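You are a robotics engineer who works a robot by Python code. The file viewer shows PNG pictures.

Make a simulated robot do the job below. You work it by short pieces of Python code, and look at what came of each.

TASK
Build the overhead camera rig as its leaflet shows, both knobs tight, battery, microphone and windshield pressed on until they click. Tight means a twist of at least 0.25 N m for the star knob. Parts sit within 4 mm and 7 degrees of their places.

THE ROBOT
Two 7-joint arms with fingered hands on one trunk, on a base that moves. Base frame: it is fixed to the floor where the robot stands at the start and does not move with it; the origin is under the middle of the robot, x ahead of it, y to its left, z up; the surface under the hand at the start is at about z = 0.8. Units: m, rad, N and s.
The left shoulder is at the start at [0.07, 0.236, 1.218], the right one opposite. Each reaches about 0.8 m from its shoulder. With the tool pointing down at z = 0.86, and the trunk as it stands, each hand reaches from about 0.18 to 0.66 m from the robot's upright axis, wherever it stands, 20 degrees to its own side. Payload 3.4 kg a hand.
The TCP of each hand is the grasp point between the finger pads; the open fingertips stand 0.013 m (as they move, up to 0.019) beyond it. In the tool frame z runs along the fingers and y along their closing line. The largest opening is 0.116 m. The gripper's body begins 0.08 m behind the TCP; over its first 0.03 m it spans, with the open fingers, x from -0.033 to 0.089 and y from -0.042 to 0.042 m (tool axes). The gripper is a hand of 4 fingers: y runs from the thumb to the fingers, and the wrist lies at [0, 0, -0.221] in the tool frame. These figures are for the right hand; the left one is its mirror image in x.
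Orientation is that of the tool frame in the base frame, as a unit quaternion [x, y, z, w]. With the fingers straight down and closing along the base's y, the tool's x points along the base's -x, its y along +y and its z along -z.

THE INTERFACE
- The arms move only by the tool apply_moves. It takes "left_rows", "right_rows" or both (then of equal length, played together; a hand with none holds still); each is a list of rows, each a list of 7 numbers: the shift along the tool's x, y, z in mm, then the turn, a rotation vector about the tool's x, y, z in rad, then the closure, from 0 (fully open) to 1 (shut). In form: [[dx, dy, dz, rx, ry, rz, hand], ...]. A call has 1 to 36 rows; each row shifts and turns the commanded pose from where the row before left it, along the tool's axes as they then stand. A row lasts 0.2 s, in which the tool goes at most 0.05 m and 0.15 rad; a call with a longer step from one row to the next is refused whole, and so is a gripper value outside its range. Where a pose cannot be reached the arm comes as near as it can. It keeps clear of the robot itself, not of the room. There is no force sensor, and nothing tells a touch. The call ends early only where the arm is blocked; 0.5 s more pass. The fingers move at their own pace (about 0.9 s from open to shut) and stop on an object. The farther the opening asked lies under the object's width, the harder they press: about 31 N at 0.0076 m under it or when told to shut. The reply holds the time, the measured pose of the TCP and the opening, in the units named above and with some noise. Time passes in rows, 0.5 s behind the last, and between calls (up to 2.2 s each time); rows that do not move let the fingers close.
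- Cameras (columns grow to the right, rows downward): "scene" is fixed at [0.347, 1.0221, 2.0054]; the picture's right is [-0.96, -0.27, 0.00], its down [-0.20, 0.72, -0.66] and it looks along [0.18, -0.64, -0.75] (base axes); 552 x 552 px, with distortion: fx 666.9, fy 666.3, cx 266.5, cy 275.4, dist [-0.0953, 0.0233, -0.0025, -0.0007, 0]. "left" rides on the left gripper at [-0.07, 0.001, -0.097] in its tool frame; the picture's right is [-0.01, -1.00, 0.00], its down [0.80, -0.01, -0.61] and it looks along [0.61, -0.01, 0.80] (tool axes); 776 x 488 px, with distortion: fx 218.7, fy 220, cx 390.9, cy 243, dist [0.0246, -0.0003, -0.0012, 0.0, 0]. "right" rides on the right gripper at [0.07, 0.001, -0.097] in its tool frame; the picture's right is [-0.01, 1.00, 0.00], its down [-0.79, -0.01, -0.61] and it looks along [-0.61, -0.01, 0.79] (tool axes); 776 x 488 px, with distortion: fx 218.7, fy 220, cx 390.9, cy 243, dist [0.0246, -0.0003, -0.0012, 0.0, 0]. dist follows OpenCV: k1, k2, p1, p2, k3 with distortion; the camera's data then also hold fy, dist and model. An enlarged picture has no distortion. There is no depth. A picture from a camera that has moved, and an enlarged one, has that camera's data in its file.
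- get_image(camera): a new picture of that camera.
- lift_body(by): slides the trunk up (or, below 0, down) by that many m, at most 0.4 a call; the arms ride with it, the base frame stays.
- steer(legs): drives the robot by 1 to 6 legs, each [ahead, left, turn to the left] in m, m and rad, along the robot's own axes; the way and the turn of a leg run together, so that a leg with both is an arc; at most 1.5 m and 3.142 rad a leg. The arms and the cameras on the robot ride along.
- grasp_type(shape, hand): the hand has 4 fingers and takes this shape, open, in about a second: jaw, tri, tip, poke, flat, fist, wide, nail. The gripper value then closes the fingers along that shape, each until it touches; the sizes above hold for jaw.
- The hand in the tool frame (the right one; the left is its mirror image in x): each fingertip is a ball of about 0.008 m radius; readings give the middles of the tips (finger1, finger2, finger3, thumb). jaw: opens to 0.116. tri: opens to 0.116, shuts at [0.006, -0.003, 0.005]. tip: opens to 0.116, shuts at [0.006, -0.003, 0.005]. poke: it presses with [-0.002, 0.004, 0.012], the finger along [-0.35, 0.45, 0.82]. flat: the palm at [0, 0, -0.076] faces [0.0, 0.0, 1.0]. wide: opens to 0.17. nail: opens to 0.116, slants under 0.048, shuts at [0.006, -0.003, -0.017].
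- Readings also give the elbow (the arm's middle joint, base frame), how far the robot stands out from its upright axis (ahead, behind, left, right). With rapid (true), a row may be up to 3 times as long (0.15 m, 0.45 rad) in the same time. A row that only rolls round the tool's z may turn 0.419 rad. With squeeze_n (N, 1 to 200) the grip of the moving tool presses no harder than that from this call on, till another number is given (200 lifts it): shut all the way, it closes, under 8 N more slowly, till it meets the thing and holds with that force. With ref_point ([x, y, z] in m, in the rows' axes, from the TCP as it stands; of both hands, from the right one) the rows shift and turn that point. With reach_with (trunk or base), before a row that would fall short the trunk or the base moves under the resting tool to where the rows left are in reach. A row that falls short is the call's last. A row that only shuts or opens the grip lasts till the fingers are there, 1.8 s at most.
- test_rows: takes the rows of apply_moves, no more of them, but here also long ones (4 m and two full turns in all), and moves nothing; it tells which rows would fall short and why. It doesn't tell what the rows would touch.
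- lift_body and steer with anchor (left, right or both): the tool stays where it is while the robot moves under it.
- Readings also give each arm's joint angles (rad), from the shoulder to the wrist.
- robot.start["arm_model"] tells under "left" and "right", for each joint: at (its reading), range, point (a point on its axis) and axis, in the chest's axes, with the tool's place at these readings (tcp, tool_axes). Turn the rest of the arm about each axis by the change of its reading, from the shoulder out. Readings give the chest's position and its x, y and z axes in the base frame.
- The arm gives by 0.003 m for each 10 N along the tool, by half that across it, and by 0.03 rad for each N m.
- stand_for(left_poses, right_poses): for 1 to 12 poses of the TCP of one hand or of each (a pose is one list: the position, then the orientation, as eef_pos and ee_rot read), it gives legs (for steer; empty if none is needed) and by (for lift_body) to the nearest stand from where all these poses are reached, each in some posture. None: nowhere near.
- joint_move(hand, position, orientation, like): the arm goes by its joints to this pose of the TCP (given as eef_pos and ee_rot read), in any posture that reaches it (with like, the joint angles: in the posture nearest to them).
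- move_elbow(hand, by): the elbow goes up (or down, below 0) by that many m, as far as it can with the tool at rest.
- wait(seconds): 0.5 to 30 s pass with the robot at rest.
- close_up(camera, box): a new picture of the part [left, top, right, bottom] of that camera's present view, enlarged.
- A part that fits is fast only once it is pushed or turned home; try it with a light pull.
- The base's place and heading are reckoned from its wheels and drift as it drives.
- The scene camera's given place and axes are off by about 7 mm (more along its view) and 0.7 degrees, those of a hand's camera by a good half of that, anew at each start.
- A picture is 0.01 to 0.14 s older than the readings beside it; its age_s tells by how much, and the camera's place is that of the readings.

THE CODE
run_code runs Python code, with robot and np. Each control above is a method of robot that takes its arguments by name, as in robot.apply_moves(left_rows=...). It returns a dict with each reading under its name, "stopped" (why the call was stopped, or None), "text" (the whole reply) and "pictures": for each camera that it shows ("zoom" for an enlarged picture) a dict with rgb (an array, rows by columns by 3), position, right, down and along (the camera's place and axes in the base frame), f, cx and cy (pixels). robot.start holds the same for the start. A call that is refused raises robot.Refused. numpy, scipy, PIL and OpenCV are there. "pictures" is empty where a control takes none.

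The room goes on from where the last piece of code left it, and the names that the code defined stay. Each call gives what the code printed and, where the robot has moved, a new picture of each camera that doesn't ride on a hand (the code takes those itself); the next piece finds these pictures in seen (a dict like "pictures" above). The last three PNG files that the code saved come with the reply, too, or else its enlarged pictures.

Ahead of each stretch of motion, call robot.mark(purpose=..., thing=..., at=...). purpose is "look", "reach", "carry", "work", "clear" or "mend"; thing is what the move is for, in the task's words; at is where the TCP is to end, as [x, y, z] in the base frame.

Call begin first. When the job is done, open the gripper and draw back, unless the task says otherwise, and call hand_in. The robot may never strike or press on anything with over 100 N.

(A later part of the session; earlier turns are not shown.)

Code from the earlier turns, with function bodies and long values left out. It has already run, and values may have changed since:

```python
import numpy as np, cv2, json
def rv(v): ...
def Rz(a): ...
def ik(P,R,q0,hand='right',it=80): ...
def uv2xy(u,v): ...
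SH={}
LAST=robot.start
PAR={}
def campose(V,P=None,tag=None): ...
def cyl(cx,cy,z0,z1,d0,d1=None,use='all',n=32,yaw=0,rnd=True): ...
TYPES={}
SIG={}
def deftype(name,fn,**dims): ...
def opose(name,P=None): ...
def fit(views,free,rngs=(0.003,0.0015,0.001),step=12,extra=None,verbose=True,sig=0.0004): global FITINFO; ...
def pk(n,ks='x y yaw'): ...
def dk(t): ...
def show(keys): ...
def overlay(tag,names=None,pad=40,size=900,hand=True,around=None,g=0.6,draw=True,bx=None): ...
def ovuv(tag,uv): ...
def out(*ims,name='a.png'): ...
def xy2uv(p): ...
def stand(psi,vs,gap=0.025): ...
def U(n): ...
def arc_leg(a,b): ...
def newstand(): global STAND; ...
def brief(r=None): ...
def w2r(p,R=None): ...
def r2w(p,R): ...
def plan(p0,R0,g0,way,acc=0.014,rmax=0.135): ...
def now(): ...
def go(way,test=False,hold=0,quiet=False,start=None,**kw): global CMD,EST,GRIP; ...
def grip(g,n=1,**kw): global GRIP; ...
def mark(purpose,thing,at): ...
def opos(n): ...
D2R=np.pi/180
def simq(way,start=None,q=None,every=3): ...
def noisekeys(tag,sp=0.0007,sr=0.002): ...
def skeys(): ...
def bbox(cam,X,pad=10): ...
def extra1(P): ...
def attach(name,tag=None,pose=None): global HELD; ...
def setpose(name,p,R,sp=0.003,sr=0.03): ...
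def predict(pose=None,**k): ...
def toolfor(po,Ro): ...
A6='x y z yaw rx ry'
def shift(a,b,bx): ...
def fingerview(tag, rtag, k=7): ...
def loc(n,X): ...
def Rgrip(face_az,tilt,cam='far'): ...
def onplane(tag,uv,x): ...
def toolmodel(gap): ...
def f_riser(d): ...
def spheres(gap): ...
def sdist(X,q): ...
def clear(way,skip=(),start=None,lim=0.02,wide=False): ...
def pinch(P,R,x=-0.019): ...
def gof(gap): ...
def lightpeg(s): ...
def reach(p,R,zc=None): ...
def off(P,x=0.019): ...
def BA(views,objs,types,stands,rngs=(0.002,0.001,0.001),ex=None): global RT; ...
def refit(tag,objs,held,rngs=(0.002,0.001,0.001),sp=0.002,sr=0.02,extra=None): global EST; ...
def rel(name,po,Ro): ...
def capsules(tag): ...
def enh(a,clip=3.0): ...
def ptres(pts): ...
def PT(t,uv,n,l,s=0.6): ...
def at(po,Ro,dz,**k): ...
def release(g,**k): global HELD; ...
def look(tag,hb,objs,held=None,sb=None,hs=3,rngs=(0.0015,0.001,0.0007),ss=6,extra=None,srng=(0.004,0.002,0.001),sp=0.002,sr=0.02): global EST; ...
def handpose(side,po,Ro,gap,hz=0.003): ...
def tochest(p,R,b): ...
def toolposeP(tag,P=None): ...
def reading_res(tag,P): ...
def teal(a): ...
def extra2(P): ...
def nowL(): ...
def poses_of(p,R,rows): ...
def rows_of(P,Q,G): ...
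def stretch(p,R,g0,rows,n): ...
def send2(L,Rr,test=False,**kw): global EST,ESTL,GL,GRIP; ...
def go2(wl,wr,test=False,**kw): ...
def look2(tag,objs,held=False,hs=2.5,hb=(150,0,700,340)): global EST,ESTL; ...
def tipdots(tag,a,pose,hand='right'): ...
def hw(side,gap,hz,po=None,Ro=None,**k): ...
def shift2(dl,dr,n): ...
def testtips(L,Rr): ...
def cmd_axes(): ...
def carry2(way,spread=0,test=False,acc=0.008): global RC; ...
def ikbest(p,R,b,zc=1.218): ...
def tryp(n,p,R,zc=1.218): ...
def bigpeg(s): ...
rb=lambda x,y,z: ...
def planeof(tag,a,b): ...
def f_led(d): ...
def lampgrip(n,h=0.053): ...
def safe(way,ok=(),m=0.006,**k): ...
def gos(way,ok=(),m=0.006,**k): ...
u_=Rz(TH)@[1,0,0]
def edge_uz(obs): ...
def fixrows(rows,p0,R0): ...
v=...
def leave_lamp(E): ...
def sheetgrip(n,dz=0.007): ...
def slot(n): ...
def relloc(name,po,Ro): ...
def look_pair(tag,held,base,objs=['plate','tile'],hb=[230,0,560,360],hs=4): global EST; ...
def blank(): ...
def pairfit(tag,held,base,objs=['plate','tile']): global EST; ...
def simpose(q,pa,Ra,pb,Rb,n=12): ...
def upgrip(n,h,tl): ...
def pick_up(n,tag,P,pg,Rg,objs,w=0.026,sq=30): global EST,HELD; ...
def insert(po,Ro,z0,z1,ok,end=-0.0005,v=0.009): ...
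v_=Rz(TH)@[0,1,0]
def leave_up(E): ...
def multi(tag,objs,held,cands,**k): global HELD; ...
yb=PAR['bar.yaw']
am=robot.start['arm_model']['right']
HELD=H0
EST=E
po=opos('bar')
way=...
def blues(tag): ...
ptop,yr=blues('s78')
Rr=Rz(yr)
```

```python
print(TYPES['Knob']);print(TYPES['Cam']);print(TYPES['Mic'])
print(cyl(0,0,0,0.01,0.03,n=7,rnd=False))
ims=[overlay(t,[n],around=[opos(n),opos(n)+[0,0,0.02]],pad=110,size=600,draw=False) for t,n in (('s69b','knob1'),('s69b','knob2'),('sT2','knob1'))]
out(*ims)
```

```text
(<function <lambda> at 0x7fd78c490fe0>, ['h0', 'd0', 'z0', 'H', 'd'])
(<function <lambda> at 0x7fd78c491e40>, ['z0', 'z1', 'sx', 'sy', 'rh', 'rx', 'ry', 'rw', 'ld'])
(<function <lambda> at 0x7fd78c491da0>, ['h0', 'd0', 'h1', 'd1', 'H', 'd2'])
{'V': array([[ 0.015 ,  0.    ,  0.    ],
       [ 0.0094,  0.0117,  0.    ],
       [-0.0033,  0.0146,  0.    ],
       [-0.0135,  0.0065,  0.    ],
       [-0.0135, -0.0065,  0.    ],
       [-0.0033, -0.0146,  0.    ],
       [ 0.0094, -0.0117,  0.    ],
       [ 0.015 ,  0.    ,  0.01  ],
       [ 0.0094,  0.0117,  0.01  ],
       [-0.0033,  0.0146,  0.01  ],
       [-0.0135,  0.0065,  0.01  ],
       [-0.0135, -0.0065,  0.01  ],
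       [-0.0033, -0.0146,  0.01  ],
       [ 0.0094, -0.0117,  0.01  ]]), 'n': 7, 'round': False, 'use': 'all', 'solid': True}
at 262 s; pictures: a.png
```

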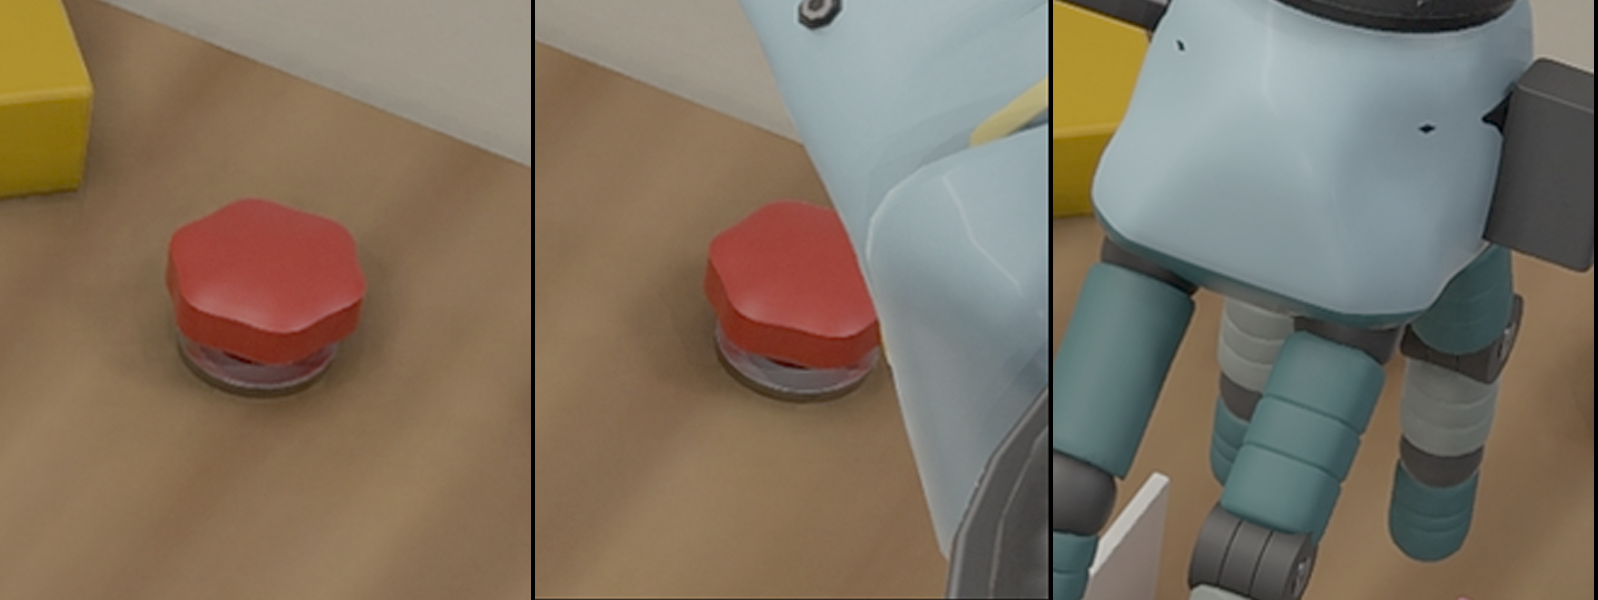

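```python
import io,contextlib
deftype('Knob',lambda d:[cyl(0,0,0,d.h0,d.d0),cyl(0,0,d.z0,d.H,d.d,n=7,rnd=False)],h0=2,d0=30,z0=12,H=21,d=36.5)
def sees(tag,n):
    try:
        o=ovuv
    except: pass
cands=[t for t in SH if t[0] in 'rs']
def proj(tag,X):
    s=SH[tag];d=np.array(X)-s['position'];z=d@s['along']
    return np.array([s['cx']+s['f']*(d@s['right'])/z,s['cy']+s['f']*(d@s['down'])/z]),z
good={}
for n in ('knob1','knob2'):
    good[n]=[]
    for t in cands:
        uv,z=proj(t,opos(n)+[0,0,0.018]);im=SH[t]['rgb']
        if z>0 and 20<uv[0]<im.shape[1]-20 and 20<uv[1]<im.shape[0]-20:
            c=im[int(uv[1]),int(uv[0])].astype(float)
            if c[0]>1.8*c[1]: good[n].append((t,round(SH[t]['f']/z/1000,2),round(z,2)))
    print(n,good[n])
```

```text
knob1 [('r0', np.float64(2.64), np.float64(0.25)), ('r75', np.float64(1.79), np.float64(0.31)), ('r77', np.float64(1.9), np.float64(0.29))]
knob2 [('r0', np.float64(3.29), np.float64(0.2)), ('r78', np.float64(0.69), np.float64(0.79)), ('r79', np.float64(0.7), np.float64(0.78))]
at 262 s; pictures: none, as the robot has not moved
```

```python
def quiet(f,*a,**k):
    with contextlib.redirect_stdout(io.StringIO()): return f(*a,**k)
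def score(n): return sum(v[0]*v[1] for kk,v in FITINFO['blocks'].items() if kk[1]==n)/sum(v[0] for kk,v in FITINFO['blocks'].items() if kk[1]==n)
KV={'knob1':['s69b','r0','r75','r77'],'knob2':['s69b','r0','sT0']}
for n in KV:
    p0=opos(n).copy();p0[2]=0.8082;best=None
    for y in range(0,51,8):
        setpose(n,p0,Rz(np.radians(y)),sp=0.002,sr=0.1)
        quiet(fit,{t:[n] for t in KV[n]},pk(n,'x y yaw'),rngs=(0.002,0.001),step=6);s=score(n)-FITINFO.get('med',0)*0
        if best is None or s>best[0]: best=(s,opose(n))
    setpose(n,best[1][1],best[1][0],sp=0.002,sr=0.1);print(n,best[0])
v={}
for n in KV:
    for t in KV[n]: v.setdefault(t,[]).append(n)
fit(v,pk('knob1','x y yaw')+pk('knob2','x y yaw')+dk('Knob'),rngs=(0.002,0.001,0.0007),step=6);show(pk('knob1','x y yaw')+pk('knob2','x y yaw')+dk('Knob'));print(FITINFO['blocks'])
out(*[overlay(t,[n],around=[opos(n),opos(n)+[0,0,0.02]],pad=80,size=450) for t,n in (('s69b','knob1'),('r0','knob1'),('r0','knob2'),('r77','knob1'))])
```

```text
Traceback (most recent call last):
  File "code135", line 9, in <module>
    quiet(fit,{t:[n] for t in KV[n]},pk(n,'x y yaw'),rngs=(0.002,0.001),step=6);s=score(n)-FITINFO.get('med',0)*0
    ~~~~~^^^^^^^^^^^^^^^^^^^^^^^^^^^^^^^^^^^^^^^^^^^^^^^^^^^^^^^^^^^^^^^^^^^^^^
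  File "code135", line 2, in quiet
    with contextlib.redirect_stdout(io.StringIO()): return f(*a,**k)
                                                           ~^^^^^^^^
TypeError: unsupported operand type(s) for -: 'tuple' and 'tuple'
at 262 s; pictures: none, as the robot has not moved
```

```python
import types,dis,linecache,gc
def names(c):
    s=set(c.co_names)
    for k in c.co_consts:
        if isinstance(k,types.CodeType): s|=names(k)
    return s
fs={k:v for k,v in globals().items() if isinstance(v,types.FunctionType)}
for nm in ['proj','score','quiet','sees','good','cands','multi','blues','names','fs']:
    print(nm,[k for k,v in fs.items() if nm in names(v.__code__) and k!=nm])
print([o for o in gc.get_objects() if isinstance(o,types.FunctionType) and o.__name__=='proj'])
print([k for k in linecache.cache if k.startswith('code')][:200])
print(sorted(fs))
```

```text
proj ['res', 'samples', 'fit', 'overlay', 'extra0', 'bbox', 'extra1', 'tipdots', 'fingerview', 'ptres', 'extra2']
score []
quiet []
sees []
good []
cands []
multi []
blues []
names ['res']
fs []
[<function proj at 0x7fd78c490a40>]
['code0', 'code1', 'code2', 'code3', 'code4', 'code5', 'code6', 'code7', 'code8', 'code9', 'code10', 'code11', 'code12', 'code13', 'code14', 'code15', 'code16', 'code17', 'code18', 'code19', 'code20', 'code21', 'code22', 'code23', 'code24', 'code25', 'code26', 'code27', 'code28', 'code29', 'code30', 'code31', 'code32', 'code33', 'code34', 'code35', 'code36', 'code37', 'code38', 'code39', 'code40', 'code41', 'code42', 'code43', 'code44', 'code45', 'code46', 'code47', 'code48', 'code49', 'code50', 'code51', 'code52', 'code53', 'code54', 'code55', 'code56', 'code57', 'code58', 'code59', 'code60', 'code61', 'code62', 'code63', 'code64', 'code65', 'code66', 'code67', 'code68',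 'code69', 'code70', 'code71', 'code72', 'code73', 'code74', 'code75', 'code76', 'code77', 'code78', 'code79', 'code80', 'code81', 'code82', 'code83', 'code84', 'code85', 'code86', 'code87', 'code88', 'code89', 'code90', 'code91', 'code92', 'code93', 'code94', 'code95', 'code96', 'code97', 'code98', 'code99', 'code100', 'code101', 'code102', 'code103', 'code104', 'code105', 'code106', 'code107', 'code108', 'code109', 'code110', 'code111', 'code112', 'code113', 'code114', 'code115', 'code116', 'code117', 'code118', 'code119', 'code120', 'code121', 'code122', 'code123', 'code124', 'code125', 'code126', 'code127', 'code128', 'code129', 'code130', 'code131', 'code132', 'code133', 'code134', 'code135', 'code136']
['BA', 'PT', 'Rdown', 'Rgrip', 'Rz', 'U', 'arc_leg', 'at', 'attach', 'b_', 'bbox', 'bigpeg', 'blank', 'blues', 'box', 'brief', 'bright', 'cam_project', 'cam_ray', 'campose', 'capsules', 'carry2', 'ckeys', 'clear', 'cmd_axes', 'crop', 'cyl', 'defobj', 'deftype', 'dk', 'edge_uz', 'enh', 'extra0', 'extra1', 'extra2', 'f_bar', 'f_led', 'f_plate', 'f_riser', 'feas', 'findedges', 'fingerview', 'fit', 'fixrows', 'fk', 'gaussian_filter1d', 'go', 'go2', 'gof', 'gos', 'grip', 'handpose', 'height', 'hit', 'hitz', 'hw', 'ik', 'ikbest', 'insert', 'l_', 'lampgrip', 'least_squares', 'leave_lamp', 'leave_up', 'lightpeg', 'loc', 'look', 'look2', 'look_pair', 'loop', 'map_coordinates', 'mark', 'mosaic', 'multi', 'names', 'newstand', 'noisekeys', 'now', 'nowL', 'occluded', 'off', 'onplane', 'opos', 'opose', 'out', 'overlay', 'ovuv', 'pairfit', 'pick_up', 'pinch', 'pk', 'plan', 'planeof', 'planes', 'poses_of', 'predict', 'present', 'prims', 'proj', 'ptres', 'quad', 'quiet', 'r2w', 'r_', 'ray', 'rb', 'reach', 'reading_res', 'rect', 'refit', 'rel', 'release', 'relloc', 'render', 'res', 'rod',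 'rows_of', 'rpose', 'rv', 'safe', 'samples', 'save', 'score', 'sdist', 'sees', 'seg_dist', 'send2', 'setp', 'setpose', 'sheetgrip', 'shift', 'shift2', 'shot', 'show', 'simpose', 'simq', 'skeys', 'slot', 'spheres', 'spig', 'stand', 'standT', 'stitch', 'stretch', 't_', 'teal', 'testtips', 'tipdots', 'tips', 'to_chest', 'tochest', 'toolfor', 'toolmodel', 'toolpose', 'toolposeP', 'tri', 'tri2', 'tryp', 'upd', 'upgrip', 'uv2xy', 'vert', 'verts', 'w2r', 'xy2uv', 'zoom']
at 262 s; pictures: none, as the robot has not moved
```

```python
import ast
def src(name,upto=130):
    last=None
    for i in range(upto):
        txt=''.join(linecache.cache['code%d'%i][2])
        try: tr=ast.parse(txt)
        except: continue
        for nd in tr.body:
            if isinstance(nd,ast.FunctionDef) and nd.name==name: last=(i,ast.get_source_segment(txt,nd))
    return last
s_=src('proj');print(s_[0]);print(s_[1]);exec(s_[1])
for nm in ['go','plan','grip','attach','predict','toolfor','clear','safe','fit','samples','shot','upd','now','newstand','toolpose','standT','campose','mark','present','spheres','capsules','simq','arc_leg']:
    r_src=src(nm);print('#',r_src[0]);print(r_src[1])
```

```text
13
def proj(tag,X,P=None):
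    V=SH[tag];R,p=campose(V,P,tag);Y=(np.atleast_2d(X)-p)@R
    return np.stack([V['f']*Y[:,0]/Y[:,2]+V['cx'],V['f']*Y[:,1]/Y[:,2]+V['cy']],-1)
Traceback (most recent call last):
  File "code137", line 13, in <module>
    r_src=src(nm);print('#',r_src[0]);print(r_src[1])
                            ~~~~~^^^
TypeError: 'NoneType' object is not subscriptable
at 262 s; pictures: none, as the robot has not moved
```

```python
import os,re
print(os.listdir('.')[:60])
print(go.__code__.co_filename,fit.__code__.co_filename,campose.__code__.co_filename)
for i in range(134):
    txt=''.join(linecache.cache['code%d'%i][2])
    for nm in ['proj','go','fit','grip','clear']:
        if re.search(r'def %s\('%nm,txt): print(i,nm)
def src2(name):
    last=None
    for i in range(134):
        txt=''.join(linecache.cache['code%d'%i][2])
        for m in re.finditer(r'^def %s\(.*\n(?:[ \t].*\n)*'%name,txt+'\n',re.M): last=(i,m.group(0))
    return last
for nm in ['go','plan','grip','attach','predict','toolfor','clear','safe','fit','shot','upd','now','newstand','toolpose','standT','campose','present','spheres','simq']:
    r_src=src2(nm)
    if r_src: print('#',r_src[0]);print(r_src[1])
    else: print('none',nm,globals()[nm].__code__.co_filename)
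```

```text
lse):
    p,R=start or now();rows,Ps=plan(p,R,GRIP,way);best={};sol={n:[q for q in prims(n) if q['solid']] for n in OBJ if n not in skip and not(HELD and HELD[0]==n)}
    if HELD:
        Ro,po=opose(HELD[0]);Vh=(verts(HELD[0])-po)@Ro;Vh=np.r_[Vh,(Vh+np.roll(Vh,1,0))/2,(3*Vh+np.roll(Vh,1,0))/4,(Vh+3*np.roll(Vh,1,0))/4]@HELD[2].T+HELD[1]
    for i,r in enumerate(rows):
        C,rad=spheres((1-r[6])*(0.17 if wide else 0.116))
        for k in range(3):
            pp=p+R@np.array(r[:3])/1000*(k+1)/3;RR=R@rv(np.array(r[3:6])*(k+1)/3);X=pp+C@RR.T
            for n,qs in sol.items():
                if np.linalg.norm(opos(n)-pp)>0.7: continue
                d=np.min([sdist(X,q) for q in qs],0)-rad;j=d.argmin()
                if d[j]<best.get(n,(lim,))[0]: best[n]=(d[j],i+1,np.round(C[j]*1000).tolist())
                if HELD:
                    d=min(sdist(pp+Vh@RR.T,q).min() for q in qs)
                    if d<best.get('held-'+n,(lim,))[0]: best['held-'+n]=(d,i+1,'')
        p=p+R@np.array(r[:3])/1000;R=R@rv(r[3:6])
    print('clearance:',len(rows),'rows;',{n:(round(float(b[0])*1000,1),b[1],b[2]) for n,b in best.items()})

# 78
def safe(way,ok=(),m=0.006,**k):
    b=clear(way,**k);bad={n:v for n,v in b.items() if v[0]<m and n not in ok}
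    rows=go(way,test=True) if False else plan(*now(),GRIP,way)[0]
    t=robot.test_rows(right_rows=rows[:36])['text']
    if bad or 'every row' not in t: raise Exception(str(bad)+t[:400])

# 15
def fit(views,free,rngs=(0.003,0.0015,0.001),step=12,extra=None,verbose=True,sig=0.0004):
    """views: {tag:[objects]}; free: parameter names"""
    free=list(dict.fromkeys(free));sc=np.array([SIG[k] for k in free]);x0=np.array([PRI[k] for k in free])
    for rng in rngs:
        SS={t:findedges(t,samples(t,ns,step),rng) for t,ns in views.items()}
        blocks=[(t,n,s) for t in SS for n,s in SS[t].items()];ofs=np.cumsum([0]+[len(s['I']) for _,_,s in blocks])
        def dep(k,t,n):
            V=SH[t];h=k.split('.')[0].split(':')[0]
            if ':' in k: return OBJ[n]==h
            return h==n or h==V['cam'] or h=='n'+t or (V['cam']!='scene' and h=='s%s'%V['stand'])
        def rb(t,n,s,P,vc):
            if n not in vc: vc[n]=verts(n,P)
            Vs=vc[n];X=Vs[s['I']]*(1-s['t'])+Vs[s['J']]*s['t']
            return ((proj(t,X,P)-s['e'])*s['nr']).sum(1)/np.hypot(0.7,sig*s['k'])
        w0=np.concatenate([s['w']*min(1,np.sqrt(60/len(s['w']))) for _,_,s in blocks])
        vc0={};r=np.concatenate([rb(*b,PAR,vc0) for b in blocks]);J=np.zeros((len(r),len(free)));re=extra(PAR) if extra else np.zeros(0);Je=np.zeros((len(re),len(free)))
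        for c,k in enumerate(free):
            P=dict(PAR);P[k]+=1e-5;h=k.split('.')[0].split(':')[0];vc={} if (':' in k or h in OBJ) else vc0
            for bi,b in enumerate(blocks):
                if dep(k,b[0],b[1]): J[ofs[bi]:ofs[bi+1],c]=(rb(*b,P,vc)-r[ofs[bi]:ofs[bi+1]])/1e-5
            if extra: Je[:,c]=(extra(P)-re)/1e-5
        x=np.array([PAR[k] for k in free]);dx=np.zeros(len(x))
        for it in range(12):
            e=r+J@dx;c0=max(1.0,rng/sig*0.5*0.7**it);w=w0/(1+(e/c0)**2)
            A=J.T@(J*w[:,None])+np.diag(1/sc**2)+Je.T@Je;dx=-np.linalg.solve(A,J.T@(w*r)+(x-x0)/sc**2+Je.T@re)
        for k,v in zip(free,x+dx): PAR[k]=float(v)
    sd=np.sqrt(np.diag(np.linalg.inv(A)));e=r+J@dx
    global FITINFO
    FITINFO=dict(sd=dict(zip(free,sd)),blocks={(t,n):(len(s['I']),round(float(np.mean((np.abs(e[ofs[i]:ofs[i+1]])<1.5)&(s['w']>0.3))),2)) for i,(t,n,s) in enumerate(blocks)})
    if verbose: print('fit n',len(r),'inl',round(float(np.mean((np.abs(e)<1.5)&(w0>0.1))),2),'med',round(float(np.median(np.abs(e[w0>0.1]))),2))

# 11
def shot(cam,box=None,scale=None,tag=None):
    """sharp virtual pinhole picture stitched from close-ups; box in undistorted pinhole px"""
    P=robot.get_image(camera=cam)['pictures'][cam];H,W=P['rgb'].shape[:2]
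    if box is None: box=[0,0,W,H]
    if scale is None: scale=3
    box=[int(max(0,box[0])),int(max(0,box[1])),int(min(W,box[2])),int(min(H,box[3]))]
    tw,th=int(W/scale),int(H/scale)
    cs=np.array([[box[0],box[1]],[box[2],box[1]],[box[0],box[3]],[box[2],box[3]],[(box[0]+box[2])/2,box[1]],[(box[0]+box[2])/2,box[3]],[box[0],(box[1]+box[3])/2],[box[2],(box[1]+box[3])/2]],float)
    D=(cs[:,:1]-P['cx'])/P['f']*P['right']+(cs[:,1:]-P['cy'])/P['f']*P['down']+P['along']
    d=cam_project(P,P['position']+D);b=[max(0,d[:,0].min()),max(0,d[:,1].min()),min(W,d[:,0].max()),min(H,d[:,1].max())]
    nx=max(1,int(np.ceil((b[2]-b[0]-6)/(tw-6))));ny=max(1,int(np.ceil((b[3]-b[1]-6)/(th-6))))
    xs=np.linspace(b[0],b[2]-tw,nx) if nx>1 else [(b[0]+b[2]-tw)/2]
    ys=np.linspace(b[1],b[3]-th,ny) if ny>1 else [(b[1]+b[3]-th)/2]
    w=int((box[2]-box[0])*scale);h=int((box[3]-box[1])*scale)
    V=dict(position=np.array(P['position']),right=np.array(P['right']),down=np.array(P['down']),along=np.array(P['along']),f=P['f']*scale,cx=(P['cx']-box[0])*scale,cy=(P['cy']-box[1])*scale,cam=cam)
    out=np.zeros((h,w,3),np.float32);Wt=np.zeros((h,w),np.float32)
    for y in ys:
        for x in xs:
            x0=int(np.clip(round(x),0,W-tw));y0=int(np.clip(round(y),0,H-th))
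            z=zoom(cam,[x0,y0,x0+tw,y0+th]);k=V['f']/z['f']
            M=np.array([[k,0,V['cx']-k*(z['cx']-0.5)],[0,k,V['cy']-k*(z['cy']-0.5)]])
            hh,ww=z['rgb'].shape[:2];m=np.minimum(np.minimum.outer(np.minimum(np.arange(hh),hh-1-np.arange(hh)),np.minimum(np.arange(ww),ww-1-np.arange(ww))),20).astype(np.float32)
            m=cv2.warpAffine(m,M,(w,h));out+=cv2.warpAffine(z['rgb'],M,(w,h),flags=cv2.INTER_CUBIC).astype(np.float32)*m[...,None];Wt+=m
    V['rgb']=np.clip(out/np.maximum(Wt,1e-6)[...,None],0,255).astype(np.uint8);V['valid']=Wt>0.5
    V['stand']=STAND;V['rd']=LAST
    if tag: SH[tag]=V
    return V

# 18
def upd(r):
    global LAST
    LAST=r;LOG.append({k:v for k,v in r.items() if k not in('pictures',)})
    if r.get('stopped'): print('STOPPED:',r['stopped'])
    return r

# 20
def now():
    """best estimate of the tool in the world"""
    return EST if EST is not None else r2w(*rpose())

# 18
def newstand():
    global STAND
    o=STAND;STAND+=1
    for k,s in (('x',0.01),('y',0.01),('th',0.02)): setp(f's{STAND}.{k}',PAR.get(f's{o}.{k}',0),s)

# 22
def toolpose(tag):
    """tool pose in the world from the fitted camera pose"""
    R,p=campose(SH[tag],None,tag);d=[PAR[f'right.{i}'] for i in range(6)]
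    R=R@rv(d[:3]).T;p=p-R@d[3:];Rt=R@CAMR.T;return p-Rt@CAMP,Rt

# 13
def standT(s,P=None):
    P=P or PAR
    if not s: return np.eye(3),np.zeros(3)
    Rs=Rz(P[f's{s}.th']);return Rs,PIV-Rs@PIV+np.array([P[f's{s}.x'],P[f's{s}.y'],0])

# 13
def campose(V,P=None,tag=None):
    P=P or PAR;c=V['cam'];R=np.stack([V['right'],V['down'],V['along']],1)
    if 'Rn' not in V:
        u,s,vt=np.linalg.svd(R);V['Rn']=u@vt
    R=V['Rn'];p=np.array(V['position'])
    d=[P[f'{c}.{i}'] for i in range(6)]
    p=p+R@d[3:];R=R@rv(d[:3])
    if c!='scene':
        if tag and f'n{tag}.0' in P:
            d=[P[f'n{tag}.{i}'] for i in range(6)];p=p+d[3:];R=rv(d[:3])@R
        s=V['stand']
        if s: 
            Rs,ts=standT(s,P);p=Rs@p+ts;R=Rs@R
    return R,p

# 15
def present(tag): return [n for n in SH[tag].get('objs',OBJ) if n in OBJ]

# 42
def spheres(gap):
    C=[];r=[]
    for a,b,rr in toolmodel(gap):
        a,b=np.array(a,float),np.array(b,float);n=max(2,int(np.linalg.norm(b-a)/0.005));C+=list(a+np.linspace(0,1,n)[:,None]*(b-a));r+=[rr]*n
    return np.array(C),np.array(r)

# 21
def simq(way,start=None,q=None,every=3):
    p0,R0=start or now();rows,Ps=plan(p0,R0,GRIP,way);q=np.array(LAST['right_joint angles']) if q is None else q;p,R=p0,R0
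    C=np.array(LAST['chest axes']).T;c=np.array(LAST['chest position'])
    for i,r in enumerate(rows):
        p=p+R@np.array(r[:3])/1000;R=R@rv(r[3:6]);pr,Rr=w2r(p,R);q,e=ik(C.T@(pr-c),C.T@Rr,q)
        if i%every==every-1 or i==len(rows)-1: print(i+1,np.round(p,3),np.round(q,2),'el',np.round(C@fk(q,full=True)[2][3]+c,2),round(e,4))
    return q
at 262 s; pictures: none, as the robot has not moved
```

```python
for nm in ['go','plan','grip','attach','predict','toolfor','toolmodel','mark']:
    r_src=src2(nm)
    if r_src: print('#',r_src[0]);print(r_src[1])
for n in KV:
    p0=opos(n).copy();p0[2]=0.8082;best=None
    for y in range(0,51,8):
        setpose(n,p0,Rz(np.radians(y)),sp=0.002,sr=0.1)
        quiet(fit,{t:[n] for t in KV[n]},pk(n,'x y yaw'),rngs=(0.002,0.001),step=6);s=score(n)
        if best is None or s>best[0]: best=(s,opose(n))
    setpose(n,best[1][1],best[1][0],sp=0.002,sr=0.1);print(n,best[0])
v={}
for n in KV:
    for t in KV[n]: v.setdefault(t,[]).append(n)
fit(v,pk('knob1','x y yaw')+pk('knob2','x y yaw')+dk('Knob'),rngs=(0.002,0.001,0.0007),step=6);show(pk('knob1','x y yaw')+pk('knob2','x y yaw')+dk('Knob'));print(FITINFO['blocks'])
out(*[overlay(t,[n],around=[opos(n),opos(n)+[0,0,0.02]],pad=80,size=450) for t,n in (('s69b','knob1'),('r0','knob1'),('r0','knob2'),('r77','knob1'))])
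```

```text
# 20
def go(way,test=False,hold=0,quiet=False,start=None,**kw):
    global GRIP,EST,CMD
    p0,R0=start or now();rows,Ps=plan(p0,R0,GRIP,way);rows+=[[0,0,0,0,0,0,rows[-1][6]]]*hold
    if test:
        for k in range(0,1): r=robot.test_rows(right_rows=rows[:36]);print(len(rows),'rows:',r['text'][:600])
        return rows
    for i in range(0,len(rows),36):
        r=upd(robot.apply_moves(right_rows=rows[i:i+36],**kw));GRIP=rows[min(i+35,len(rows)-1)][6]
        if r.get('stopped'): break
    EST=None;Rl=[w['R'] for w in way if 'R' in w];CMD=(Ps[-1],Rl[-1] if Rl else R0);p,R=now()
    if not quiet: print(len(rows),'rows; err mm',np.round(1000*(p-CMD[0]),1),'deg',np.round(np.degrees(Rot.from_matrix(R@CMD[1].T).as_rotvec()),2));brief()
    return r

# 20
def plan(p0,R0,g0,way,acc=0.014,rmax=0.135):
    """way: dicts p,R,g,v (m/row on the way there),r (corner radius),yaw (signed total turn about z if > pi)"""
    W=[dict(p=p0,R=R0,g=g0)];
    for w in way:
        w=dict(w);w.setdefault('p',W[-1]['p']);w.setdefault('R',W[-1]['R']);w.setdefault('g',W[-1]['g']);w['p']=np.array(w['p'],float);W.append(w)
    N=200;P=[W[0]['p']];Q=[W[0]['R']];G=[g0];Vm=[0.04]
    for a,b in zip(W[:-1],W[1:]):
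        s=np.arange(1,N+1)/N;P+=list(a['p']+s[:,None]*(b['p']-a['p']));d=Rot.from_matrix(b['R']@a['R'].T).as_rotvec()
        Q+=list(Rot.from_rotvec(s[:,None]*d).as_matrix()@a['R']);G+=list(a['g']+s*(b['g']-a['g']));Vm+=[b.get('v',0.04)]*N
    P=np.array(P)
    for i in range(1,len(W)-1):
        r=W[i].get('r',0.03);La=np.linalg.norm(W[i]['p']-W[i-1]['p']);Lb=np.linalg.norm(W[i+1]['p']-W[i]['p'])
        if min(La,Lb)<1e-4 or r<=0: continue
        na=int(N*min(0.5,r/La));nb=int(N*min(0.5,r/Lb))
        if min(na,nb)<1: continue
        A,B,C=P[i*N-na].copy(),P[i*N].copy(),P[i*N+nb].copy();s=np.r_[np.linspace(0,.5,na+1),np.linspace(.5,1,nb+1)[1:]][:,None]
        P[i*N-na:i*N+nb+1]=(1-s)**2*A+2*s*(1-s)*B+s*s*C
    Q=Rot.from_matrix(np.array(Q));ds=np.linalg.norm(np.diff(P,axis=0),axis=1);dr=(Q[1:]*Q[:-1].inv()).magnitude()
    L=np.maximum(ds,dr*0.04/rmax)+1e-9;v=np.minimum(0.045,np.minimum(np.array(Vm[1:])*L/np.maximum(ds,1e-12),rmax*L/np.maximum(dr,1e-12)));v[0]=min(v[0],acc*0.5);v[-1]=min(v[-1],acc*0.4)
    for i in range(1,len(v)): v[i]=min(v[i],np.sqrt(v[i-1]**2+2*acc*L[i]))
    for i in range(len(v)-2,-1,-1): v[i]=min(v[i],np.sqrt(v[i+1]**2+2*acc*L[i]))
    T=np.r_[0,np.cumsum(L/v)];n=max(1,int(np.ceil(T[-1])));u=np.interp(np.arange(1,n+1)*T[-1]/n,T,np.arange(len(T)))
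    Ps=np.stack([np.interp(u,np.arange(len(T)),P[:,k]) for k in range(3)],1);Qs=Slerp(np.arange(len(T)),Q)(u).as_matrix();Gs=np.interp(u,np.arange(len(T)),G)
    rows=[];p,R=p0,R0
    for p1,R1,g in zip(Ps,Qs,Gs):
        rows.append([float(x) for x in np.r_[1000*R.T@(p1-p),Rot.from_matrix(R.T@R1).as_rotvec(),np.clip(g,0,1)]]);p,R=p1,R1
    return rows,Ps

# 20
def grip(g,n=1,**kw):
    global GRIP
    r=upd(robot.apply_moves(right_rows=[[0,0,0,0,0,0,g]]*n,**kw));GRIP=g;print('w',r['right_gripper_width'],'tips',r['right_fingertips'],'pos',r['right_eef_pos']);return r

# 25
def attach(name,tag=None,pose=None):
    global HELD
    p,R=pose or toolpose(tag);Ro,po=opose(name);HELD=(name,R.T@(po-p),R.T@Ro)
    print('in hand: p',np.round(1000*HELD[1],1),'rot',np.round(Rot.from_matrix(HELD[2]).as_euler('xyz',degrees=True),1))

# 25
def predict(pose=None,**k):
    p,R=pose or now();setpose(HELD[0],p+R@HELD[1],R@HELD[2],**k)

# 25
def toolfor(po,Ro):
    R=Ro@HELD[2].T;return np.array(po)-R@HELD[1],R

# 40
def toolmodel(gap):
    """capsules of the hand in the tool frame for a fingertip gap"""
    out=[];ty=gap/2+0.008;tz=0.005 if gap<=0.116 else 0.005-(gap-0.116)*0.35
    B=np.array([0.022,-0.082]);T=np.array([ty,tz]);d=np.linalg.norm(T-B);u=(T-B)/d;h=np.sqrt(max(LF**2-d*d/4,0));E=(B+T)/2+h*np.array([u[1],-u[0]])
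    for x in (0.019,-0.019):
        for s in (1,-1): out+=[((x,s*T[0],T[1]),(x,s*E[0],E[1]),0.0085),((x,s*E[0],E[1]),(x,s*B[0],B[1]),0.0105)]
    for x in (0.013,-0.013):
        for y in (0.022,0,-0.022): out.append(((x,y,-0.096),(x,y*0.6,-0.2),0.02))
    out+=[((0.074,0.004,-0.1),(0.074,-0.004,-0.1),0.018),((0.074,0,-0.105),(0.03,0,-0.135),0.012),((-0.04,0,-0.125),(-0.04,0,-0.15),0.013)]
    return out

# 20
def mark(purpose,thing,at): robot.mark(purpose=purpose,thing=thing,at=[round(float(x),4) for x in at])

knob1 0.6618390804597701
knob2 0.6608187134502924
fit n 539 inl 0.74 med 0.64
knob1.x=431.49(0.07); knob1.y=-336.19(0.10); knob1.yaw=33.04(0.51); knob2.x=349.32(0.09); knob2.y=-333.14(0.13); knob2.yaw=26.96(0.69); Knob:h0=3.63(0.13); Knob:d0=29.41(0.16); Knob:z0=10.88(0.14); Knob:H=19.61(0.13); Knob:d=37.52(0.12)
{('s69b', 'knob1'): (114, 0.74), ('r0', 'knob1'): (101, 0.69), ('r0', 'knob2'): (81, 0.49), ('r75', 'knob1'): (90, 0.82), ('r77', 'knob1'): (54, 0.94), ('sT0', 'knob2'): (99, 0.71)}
at 262 s; pictures: a.png
```

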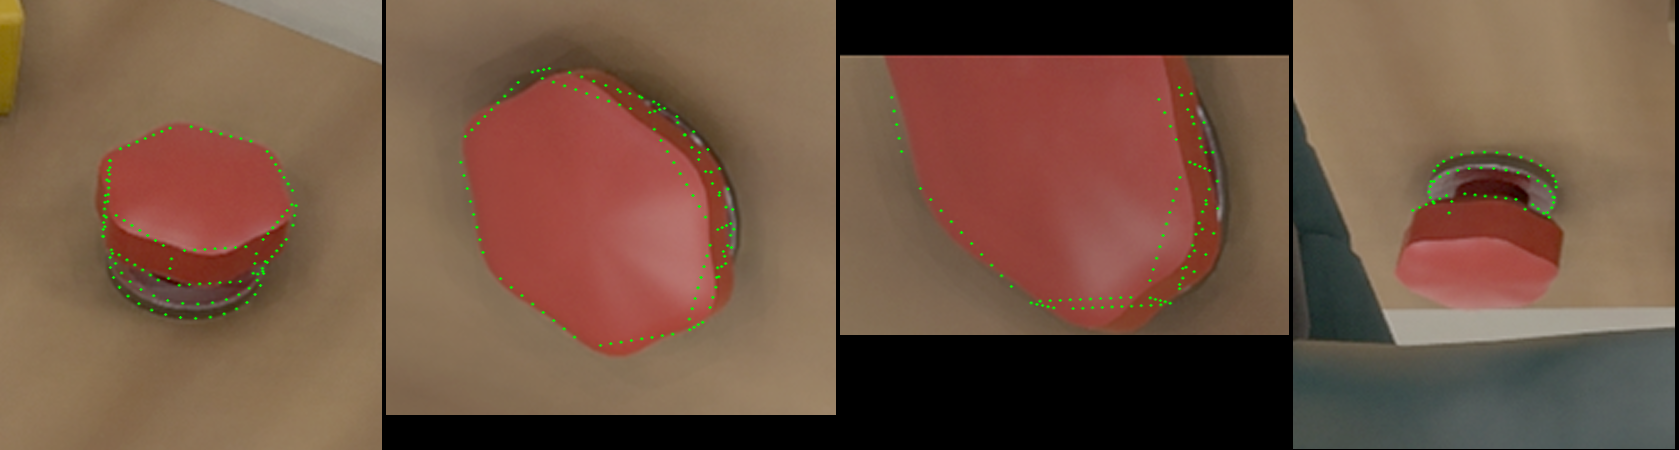

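```python
def hexa(z0,z1,af,ac):
    q=cyl(0,0,z0,z1,ac,n=36,rnd=True);V=q['V'];th=np.arctan2(V[:,1],V[:,0])
    r=(af+ac)/4+(ac-af)/4*np.cos(6*th);rf=af/2/np.cos((th%(np.pi/3))-np.pi/6)
    r=np.minimum(np.minimum(rf,ac/2),1e9);V[:,0]=r*np.cos(th);V[:,1]=r*np.sin(th);return q
deftype('Knob',lambda d:[cyl(0,0,0,d.h0,d.d0),hexa(d.z0,d.H,d.af,d.ac)],h0=3.5,d0=29.5,z0=11,H=20,af=34.5,ac=38.5)
for n in KV:
    p0=opos(n).copy();p0[2]=0.8082;best=None
    for y in range(0,60,10):
        setpose(n,p0,Rz(np.radians(y)),sp=0.002,sr=0.1)
        quiet(fit,{t:[n] for t in KV[n]},pk(n,'x y yaw'),rngs=(0.002,0.001),step=6);s=score(n)
        if best is None or s>best[0]: best=(s,opose(n))
    setpose(n,best[1][1],best[1][0],sp=0.002,sr=0.1);print(n,best[0])
fit(v,pk('knob1','x y yaw')+pk('knob2','x y yaw')+dk('Knob'),rngs=(0.002,0.001,0.0007),step=6);show(pk('knob1','x y yaw')+pk('knob2','x y yaw')+dk('Knob'));print(FITINFO['blocks'])
out(*[overlay(t,[n],around=[opos(n),opos(n)+[0,0,0.02]],pad=80,size=450) for t,n in (('s69b','knob1'),('r0','knob1'),('sT0','knob2'),('r77','knob1'))])
```

```text
knob1 0.8988025889967638
knob2 0.9202985074626866
fit n 450 inl 0.95 med 0.38
knob1.x=431.92(0.06); knob1.y=-335.52(0.09); knob1.yaw=49.42(0.78); knob2.x=350.34(0.08); knob2.y=-332.03(0.10); knob2.yaw=-4.12(0.95); Knob:h0=3.87(0.13); Knob:d0=28.99(0.15); Knob:z0=12.05(0.13); Knob:H=20.07(0.11); Knob:af=34.44(0.10); Knob:ac=38.00(0.26)
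{('s69b', 'knob1'): (94, 0.94), ('r0', 'knob1'): (75, 0.99), ('r0', 'knob2'): (46, 1.0), ('r75', 'knob1'): (94, 0.95), ('r77', 'knob1'): (51, 0.98), ('sT0', 'knob2'): (90, 0.9)}
at 262 s; pictures: a.png
```

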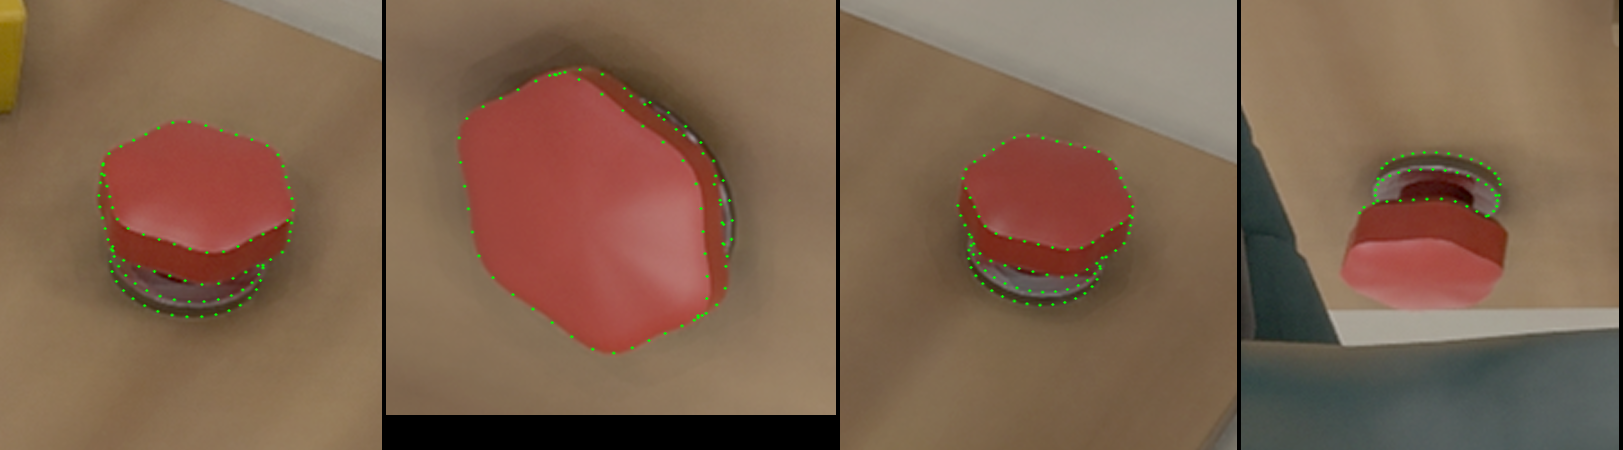

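```python
E=EST;H0=HELD;HELD=None
def knobgrip(n,near):
    y=np.degrees(PAR[n+'.yaw'])+30;az=y+60*round((near-y)/60);return opos(n)+[0,0,0.015+0.005],Rgrip(az*D2R,0),az
pg,Rg,az=knobgrip('knob2',25);print(pg,az,reach(pg,Rg))
way=[dict(p=E[0]+[0,0,0.045],v=0.018,r=0.02),dict(p=np.r_[uv2xy(0.53,0.25),1.075],R=Rgrip(65*D2R,0),g=gof(0.06),v=0.045,r=0.06),dict(p=np.r_[uv2xy(0.47,-0.08),0.98],R=Rgrip(40*D2R,0),g=gof(0.038),v=0.045,r=0.06),dict(p=pg+[0,0,0.04],R=Rg,v=0.035)]
GRIP=gof(0.098)
clear(way);q=simq(way);go(way+[dict(p=pg,v=0.02)],test=True)
sl=opos('blue2')+opose('blue2')[0]@[0,0,0.104];sr_=opos('blue1')+opose('blue1')[0]@[0,0,0.104];print(sl,sr_)
way2=[dict(p=pg+[0,0,0.05],v=0.02),dict(p=np.r_[uv2xy(0.50,0.0),1.02],R=Rgrip(60*D2R,0)),dict(p=np.r_[uv2xy(0.55,0.33),1.10],R=Rgrip(115*D2R,0)),dict(p=sl+[0,0,0.05],R=Rgrip(155*D2R,0))]
simq(way2,start=(pg,Rg),q=q);HELD=H0;GRIP=1.0;blank()
```

```text
[ 0.3503 -0.332   0.8282] 25.883733354730744 0.544
clearance: 25 rows; {'bar': (6.8, 1, [19.0, 57.0, -1.0])}
3 [0.597 0.404 1.071] [-0.61  2.32  0.54  1.78 -1.02  1.29 -1.65] el [0.5  0.13 1.37] 0.0
6 [0.583 0.291 1.074] [-0.06  1.86  0.17  2.07 -1.27  1.53 -1.56] el [0.47 0.01 1.3 ] 0.0
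9 [0.565 0.163 1.072] [ 0.79  2.23 -0.8   2.23 -1.15  1.38 -1.83] el [ 0.36 -0.05  1.34] 0.0001
12 [0.525 0.043 1.042] [ 1.17  2.54 -1.28  2.28 -1.29  1.4  -2.04] el [ 0.25 -0.08  1.31] 0.0001
15 [ 0.481 -0.075  1.006] [ 2.22  2.54 -1.53  1.98 -1.92  1.98 -2.27] el [ 0.27 -0.06  1.09] 0.0498
18 [ 0.438 -0.179  0.967] [ 2.32  2.54 -1.38  1.44 -2.3   1.98 -2.75] el [ 0.28 -0.06  1.08] 0.0726
21 [ 0.394 -0.256  0.918] [ 2.33  2.54 -1.28  1.12 -2.5   1.98 -2.97] el [ 0.28 -0.06  1.08] 0.0763
24 [ 0.355 -0.324  0.873] [ 1.35  2.54 -2.26  1.09 -0.96  0.99 -2.97] el [ 0.23 -0.09  1.25] 0.0076
25 [ 0.35  -0.332  0.868] [ 1.4   2.54 -2.26  1.03 -1.    1.02 -2.97] el [ 0.23 -0.09  1.24] 0.0094
26 rows: right hand would fall short: row 13, 14, 15, 16, 17, 18, 19, 20, 21, 22, 23, 24, 25, 26 (row 13: joint 2 at its end (1 is at the shoulder); short by 0.018 m and 0.017 rad; another posture of the arm reaches the last pose; with reach_with the robot looks for a place from which the rows are in reach)
right fingertips at the last pose, as now bent (base frame): [[0.394, -0.362, 0.817], [0.36, -0.379, 0.817], [0.32, -0.299, 0.817], [0.354, -0.282, 0.818]]
[0.6322 0.5903 1.0304] [0.5679 0.2367 1.0304]
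3 [ 0.355 -0.323  0.879] [ 1.32  2.54 -2.26  1.1  -0.94  0.99 -2.97] el [ 0.23 -0.09  1.25] 0.0081
6 [ 0.404 -0.24   0.932] [ 0.85  2.54 -2.1   1.58 -0.74  0.8  -2.97] el [ 0.27 -0.06  1.35] 0.0133
9 [ 0.457 -0.148  0.985] [ 0.5   2.54 -1.79  1.82 -0.63  0.77 -2.97] el [ 0.31 -0.02  1.4 ] 0.0331
12 [ 0.505 -0.05   1.03 ] [ 2.21  2.54 -1.53  2.08 -1.86  1.98 -2.52] el [ 0.27 -0.06  1.09] 0.0225
15 [0.542 0.06  1.057] [ 1.94  2.32 -1.52  2.23 -1.58  1.97 -2.41] el [ 0.31 -0.08  1.16] 0.0
18 [0.58  0.169 1.085] [ 1.95  1.9  -1.57  2.15 -1.47  1.94 -2.38] el [ 0.41 -0.05  1.2 ] 0.0
21 [0.605 0.284 1.097] [ 1.93  1.48 -1.63  1.97 -1.42  1.83 -2.43] el [0.49 0.02 1.24] 0.0
24 [0.615 0.402 1.091] [ 1.86  1.08 -1.66  1.7  -1.41  1.73 -2.53] el [0.53 0.12 1.26] 0.0
27 [0.626 0.52  1.084] [ 1.8   0.64 -1.66  1.24 -1.42  1.68 -2.79] el [0.53 0.24 1.27] 0.0001
30 [0.632 0.59  1.08 ] [ 1.69  0.37 -1.5   0.9  -1.57  1.72 -2.97] el [0.51 0.31 1.25] 0.0124
at 262 s; pictures: scene, a.png
```

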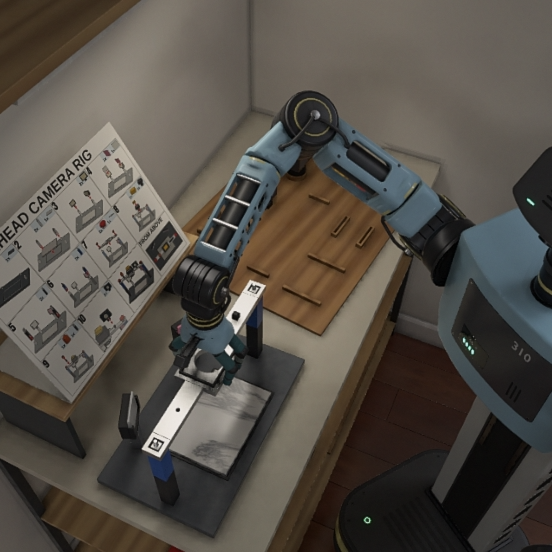

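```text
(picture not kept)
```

```python
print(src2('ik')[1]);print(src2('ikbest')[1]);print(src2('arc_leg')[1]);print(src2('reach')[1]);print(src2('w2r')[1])
LIM=np.array(am['range'])
def simb(b,start,way,q,zc=1.218,pr=0):
    rows,Ps=plan(start[0],start[1],0,way);p,R=start;C=Rz(b[2]);c=np.r_[b[:2],zc]+C@[-0.0027,0.0043,0];worst=0;mg=9;Qs=[]
    for i,r in enumerate(rows):
        p=p+R@np.array(r[:3])/1000;R=R@rv(r[3:6]);q0=q;q,e=ik(C.T@(p-c),C.T@R,q);worst=max(worst,e);Qs.append(q)
        if pr and (i%pr==pr-1 or i==len(rows)-1): print(i+1,np.round(p,3),np.round(q,2),round(e,4))
    Qs=np.array(Qs);m=np.minimum(Qs-LIM[:,0],LIM[:,1]-Qs).min(0)
    return q,(p,R),worst,m,np.abs(np.diff(Qs,axis=0)).max()
b3=np.array(LAST['robot x, y, heading']);print(b3,xy2uv(*b3[:2]) if xy2uv.__code__.co_argcount==2 else xy2uv(b3[:2]))
```

```text
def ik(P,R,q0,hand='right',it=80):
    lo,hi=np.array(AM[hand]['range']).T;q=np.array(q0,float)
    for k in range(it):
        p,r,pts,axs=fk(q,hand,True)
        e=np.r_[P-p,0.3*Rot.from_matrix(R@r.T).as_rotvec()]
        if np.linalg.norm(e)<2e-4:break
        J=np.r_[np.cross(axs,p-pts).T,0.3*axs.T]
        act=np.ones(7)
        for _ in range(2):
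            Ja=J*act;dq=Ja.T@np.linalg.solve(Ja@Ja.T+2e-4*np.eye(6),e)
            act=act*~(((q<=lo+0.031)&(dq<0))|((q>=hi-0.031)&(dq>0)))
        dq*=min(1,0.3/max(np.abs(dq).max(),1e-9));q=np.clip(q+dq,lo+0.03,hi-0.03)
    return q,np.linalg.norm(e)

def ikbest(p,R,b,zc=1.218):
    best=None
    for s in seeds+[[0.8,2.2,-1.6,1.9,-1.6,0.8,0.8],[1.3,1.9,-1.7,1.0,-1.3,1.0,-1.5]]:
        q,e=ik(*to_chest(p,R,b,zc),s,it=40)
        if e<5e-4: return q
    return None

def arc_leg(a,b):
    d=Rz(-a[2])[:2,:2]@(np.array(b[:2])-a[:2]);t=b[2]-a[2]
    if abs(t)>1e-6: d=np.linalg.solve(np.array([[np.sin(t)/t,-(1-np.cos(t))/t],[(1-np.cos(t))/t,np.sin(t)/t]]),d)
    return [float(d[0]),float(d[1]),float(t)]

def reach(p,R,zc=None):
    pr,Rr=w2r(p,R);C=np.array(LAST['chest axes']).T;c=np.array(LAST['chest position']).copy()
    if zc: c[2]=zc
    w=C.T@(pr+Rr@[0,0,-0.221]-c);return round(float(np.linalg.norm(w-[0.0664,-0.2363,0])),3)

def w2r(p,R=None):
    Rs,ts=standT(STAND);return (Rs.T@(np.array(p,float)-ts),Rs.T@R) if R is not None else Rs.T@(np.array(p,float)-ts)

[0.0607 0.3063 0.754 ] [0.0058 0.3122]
at 262 s; pictures: none, as the robot has not moved
```

```python
def kg(n,az): return opos(n)+[0,0,0.020],Rgrip(az*D2R,0)
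def seq(b,zc,verbose=0):
    q=np.array(LAST['right_joint angles']);b3=np.array(LAST['robot x, y, heading'])
    # hand rises off the bar, rides with the base
    p,R=E[0]+[0,0,0.05],E[1]
    q,_,_,_,_=simb(b3,E,[dict(p=p)],q)
    Rd=Rz(b[2]-b3[2]);p=np.r_[b[:2],0]+Rd@(p-np.r_[b3[:2],0])+[0,0,zc-1.218];R=Rd@R
    res_=[];st=(p,R)
    for n,s,azs in (('knob2',sl,150),('knob1',sr_,90)):
        pg,Rg,az=knobgrip(n,15)
        q,st,w,m,j=simb(b,st,[dict(p=np.r_[uv2xy(0.55,0.2),1.08],R=Rgrip(60*D2R,0)),dict(p=np.r_[uv2xy(0.51,-0.1),0.96],R=Rgrip(30*D2R,0)),dict(p=pg+[0,0,0.04],R=Rg),dict(p=pg)],q,zc,verbose);res_.append((round(w,4),np.round(m.min(),2),int(m.argmin())+1,round(j,2),np.round(q,2)))
        wy=[dict(p=pg+[0,0,0.05]),dict(p=np.r_[uv2xy(0.53,0.0),1.02],R=Rgrip(50*D2R,0))]+([dict(p=np.r_[uv2xy(0.55,0.33),1.10],R=Rgrip(100*D2R,0))] if n=='knob2' else [])+[dict(p=s+[0,0,0.06],R=Rgrip(azs*D2R,0)),dict(p=s+[0,0,0.02])]
        q,st,w,m,j=simb(b,st,wy,q,zc,verbose);res_.append((round(w,4),np.round(m.min(),2),int(m.argmin())+1,round(j,2),np.round(q,2)))
    return res_
for psi in (25,32,38):
    for vs in (0.22,0.235):
        b=stand(psi,vs);print(psi,vs,np.round(b,3))
        for x in seq(b,1.218): print('   ',*x)
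```

```text
25 0.22 [0.09  0.395 0.259]
    0.0019 0.03 7 0.39 [-0.99  1.12  0.81  0.71 -1.57  1.24 -2.97]
    0.1662 0.03 2 0.21 [-1.12  2.54  1.21  1.75 -1.25  1.11 -2.87]
    0.1575 0.03 2 0.59 [ 0.07  1.28 -0.09  0.22 -1.63  1.27 -2.97]
    0.0064 0.03 7 1.03 [-1.12  1.98  1.22  1.99 -1.38  1.57 -2.09]
25 0.235 [0.093 0.409 0.259]
    0.0123 0.03 7 0.59 [-0.99  1.13  0.81  0.69 -1.57  1.23 -2.97]
    0.1541 0.03 2 0.2 [-1.12  2.54  1.21  1.75 -1.25  1.13 -2.87]
    0.1454 0.03 2 0.78 [-0.01  1.29 -0.07  0.24 -1.57  1.24 -2.97]
    0.0165 0.03 7 0.91 [-1.12  1.93  1.23  2.01 -1.4   1.58 -2.12]
32 0.22 [0.078 0.375 0.381]
    0.0002 0.03 7 0.48 [ 1.95  2.15 -2.2   0.77 -1.49  1.21 -2.97]
    0.0311 0.03 7 0.26 [ 1.71  0.02 -1.67  0.79 -1.42  1.57 -2.97]
    0.0156 0.03 3 0.65 [ 2.74  1.92 -2.54  0.26 -1.83  1.3  -2.97]
    0.0007 0.03 7 0.39 [ 1.91  1.31 -1.77  2.04 -1.44  1.65 -2.04]
32 0.235 [0.081 0.39  0.381]
    0.0104 0.03 7 0.74 [ 2.    2.15 -2.17  0.74 -1.57  1.23 -2.97]
    0.024 0.03 7 0.22 [ 1.59  0.06 -1.4   0.85 -1.69  1.69 -2.97]
    0.0139 0.03 3 0.72 [ 2.66  1.92 -2.54  0.28 -1.76  1.28 -2.97]
    0.0109 0.03 3 0.53 [ 1.76  1.37 -1.6   2.06 -1.46  1.69 -2.07]
38 0.22 [0.07  0.356 0.486]
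    0.0002 0.03 7 0.47 [ 1.78  2.25 -2.2   0.82 -1.34  1.14 -2.97]
    0.0193 0.03 7 0.28 [ 1.65  0.1  -1.53  0.8  -1.57  1.64 -2.97]
    0.0095 0.03 7 0.3 [ 2.3   1.99 -2.39  0.36 -1.55  1.27 -2.93]
    0.0001 0.12 7 0.3 [ 1.51  1.43 -1.33  2.08 -1.49  1.73 -2.  ]
38 0.235 [0.072 0.371 0.486]
    0.0091 0.03 7 0.66 [ 1.92  2.28 -2.09  0.78 -1.57  1.23 -2.97]
    0.0126 0.03 7 0.22 [ 1.64  0.15 -1.52  0.86 -1.57  1.65 -2.97]
    0.0093 0.03 7 0.45 [ 2.34  1.98 -2.4   0.31 -1.57  1.26 -2.97]
    0.0063 0.03 7 0.47 [ 1.5   1.48 -1.33  2.1  -1.48  1.73 -2.03]
at 262 s; pictures: none, as the robot has not moved
```

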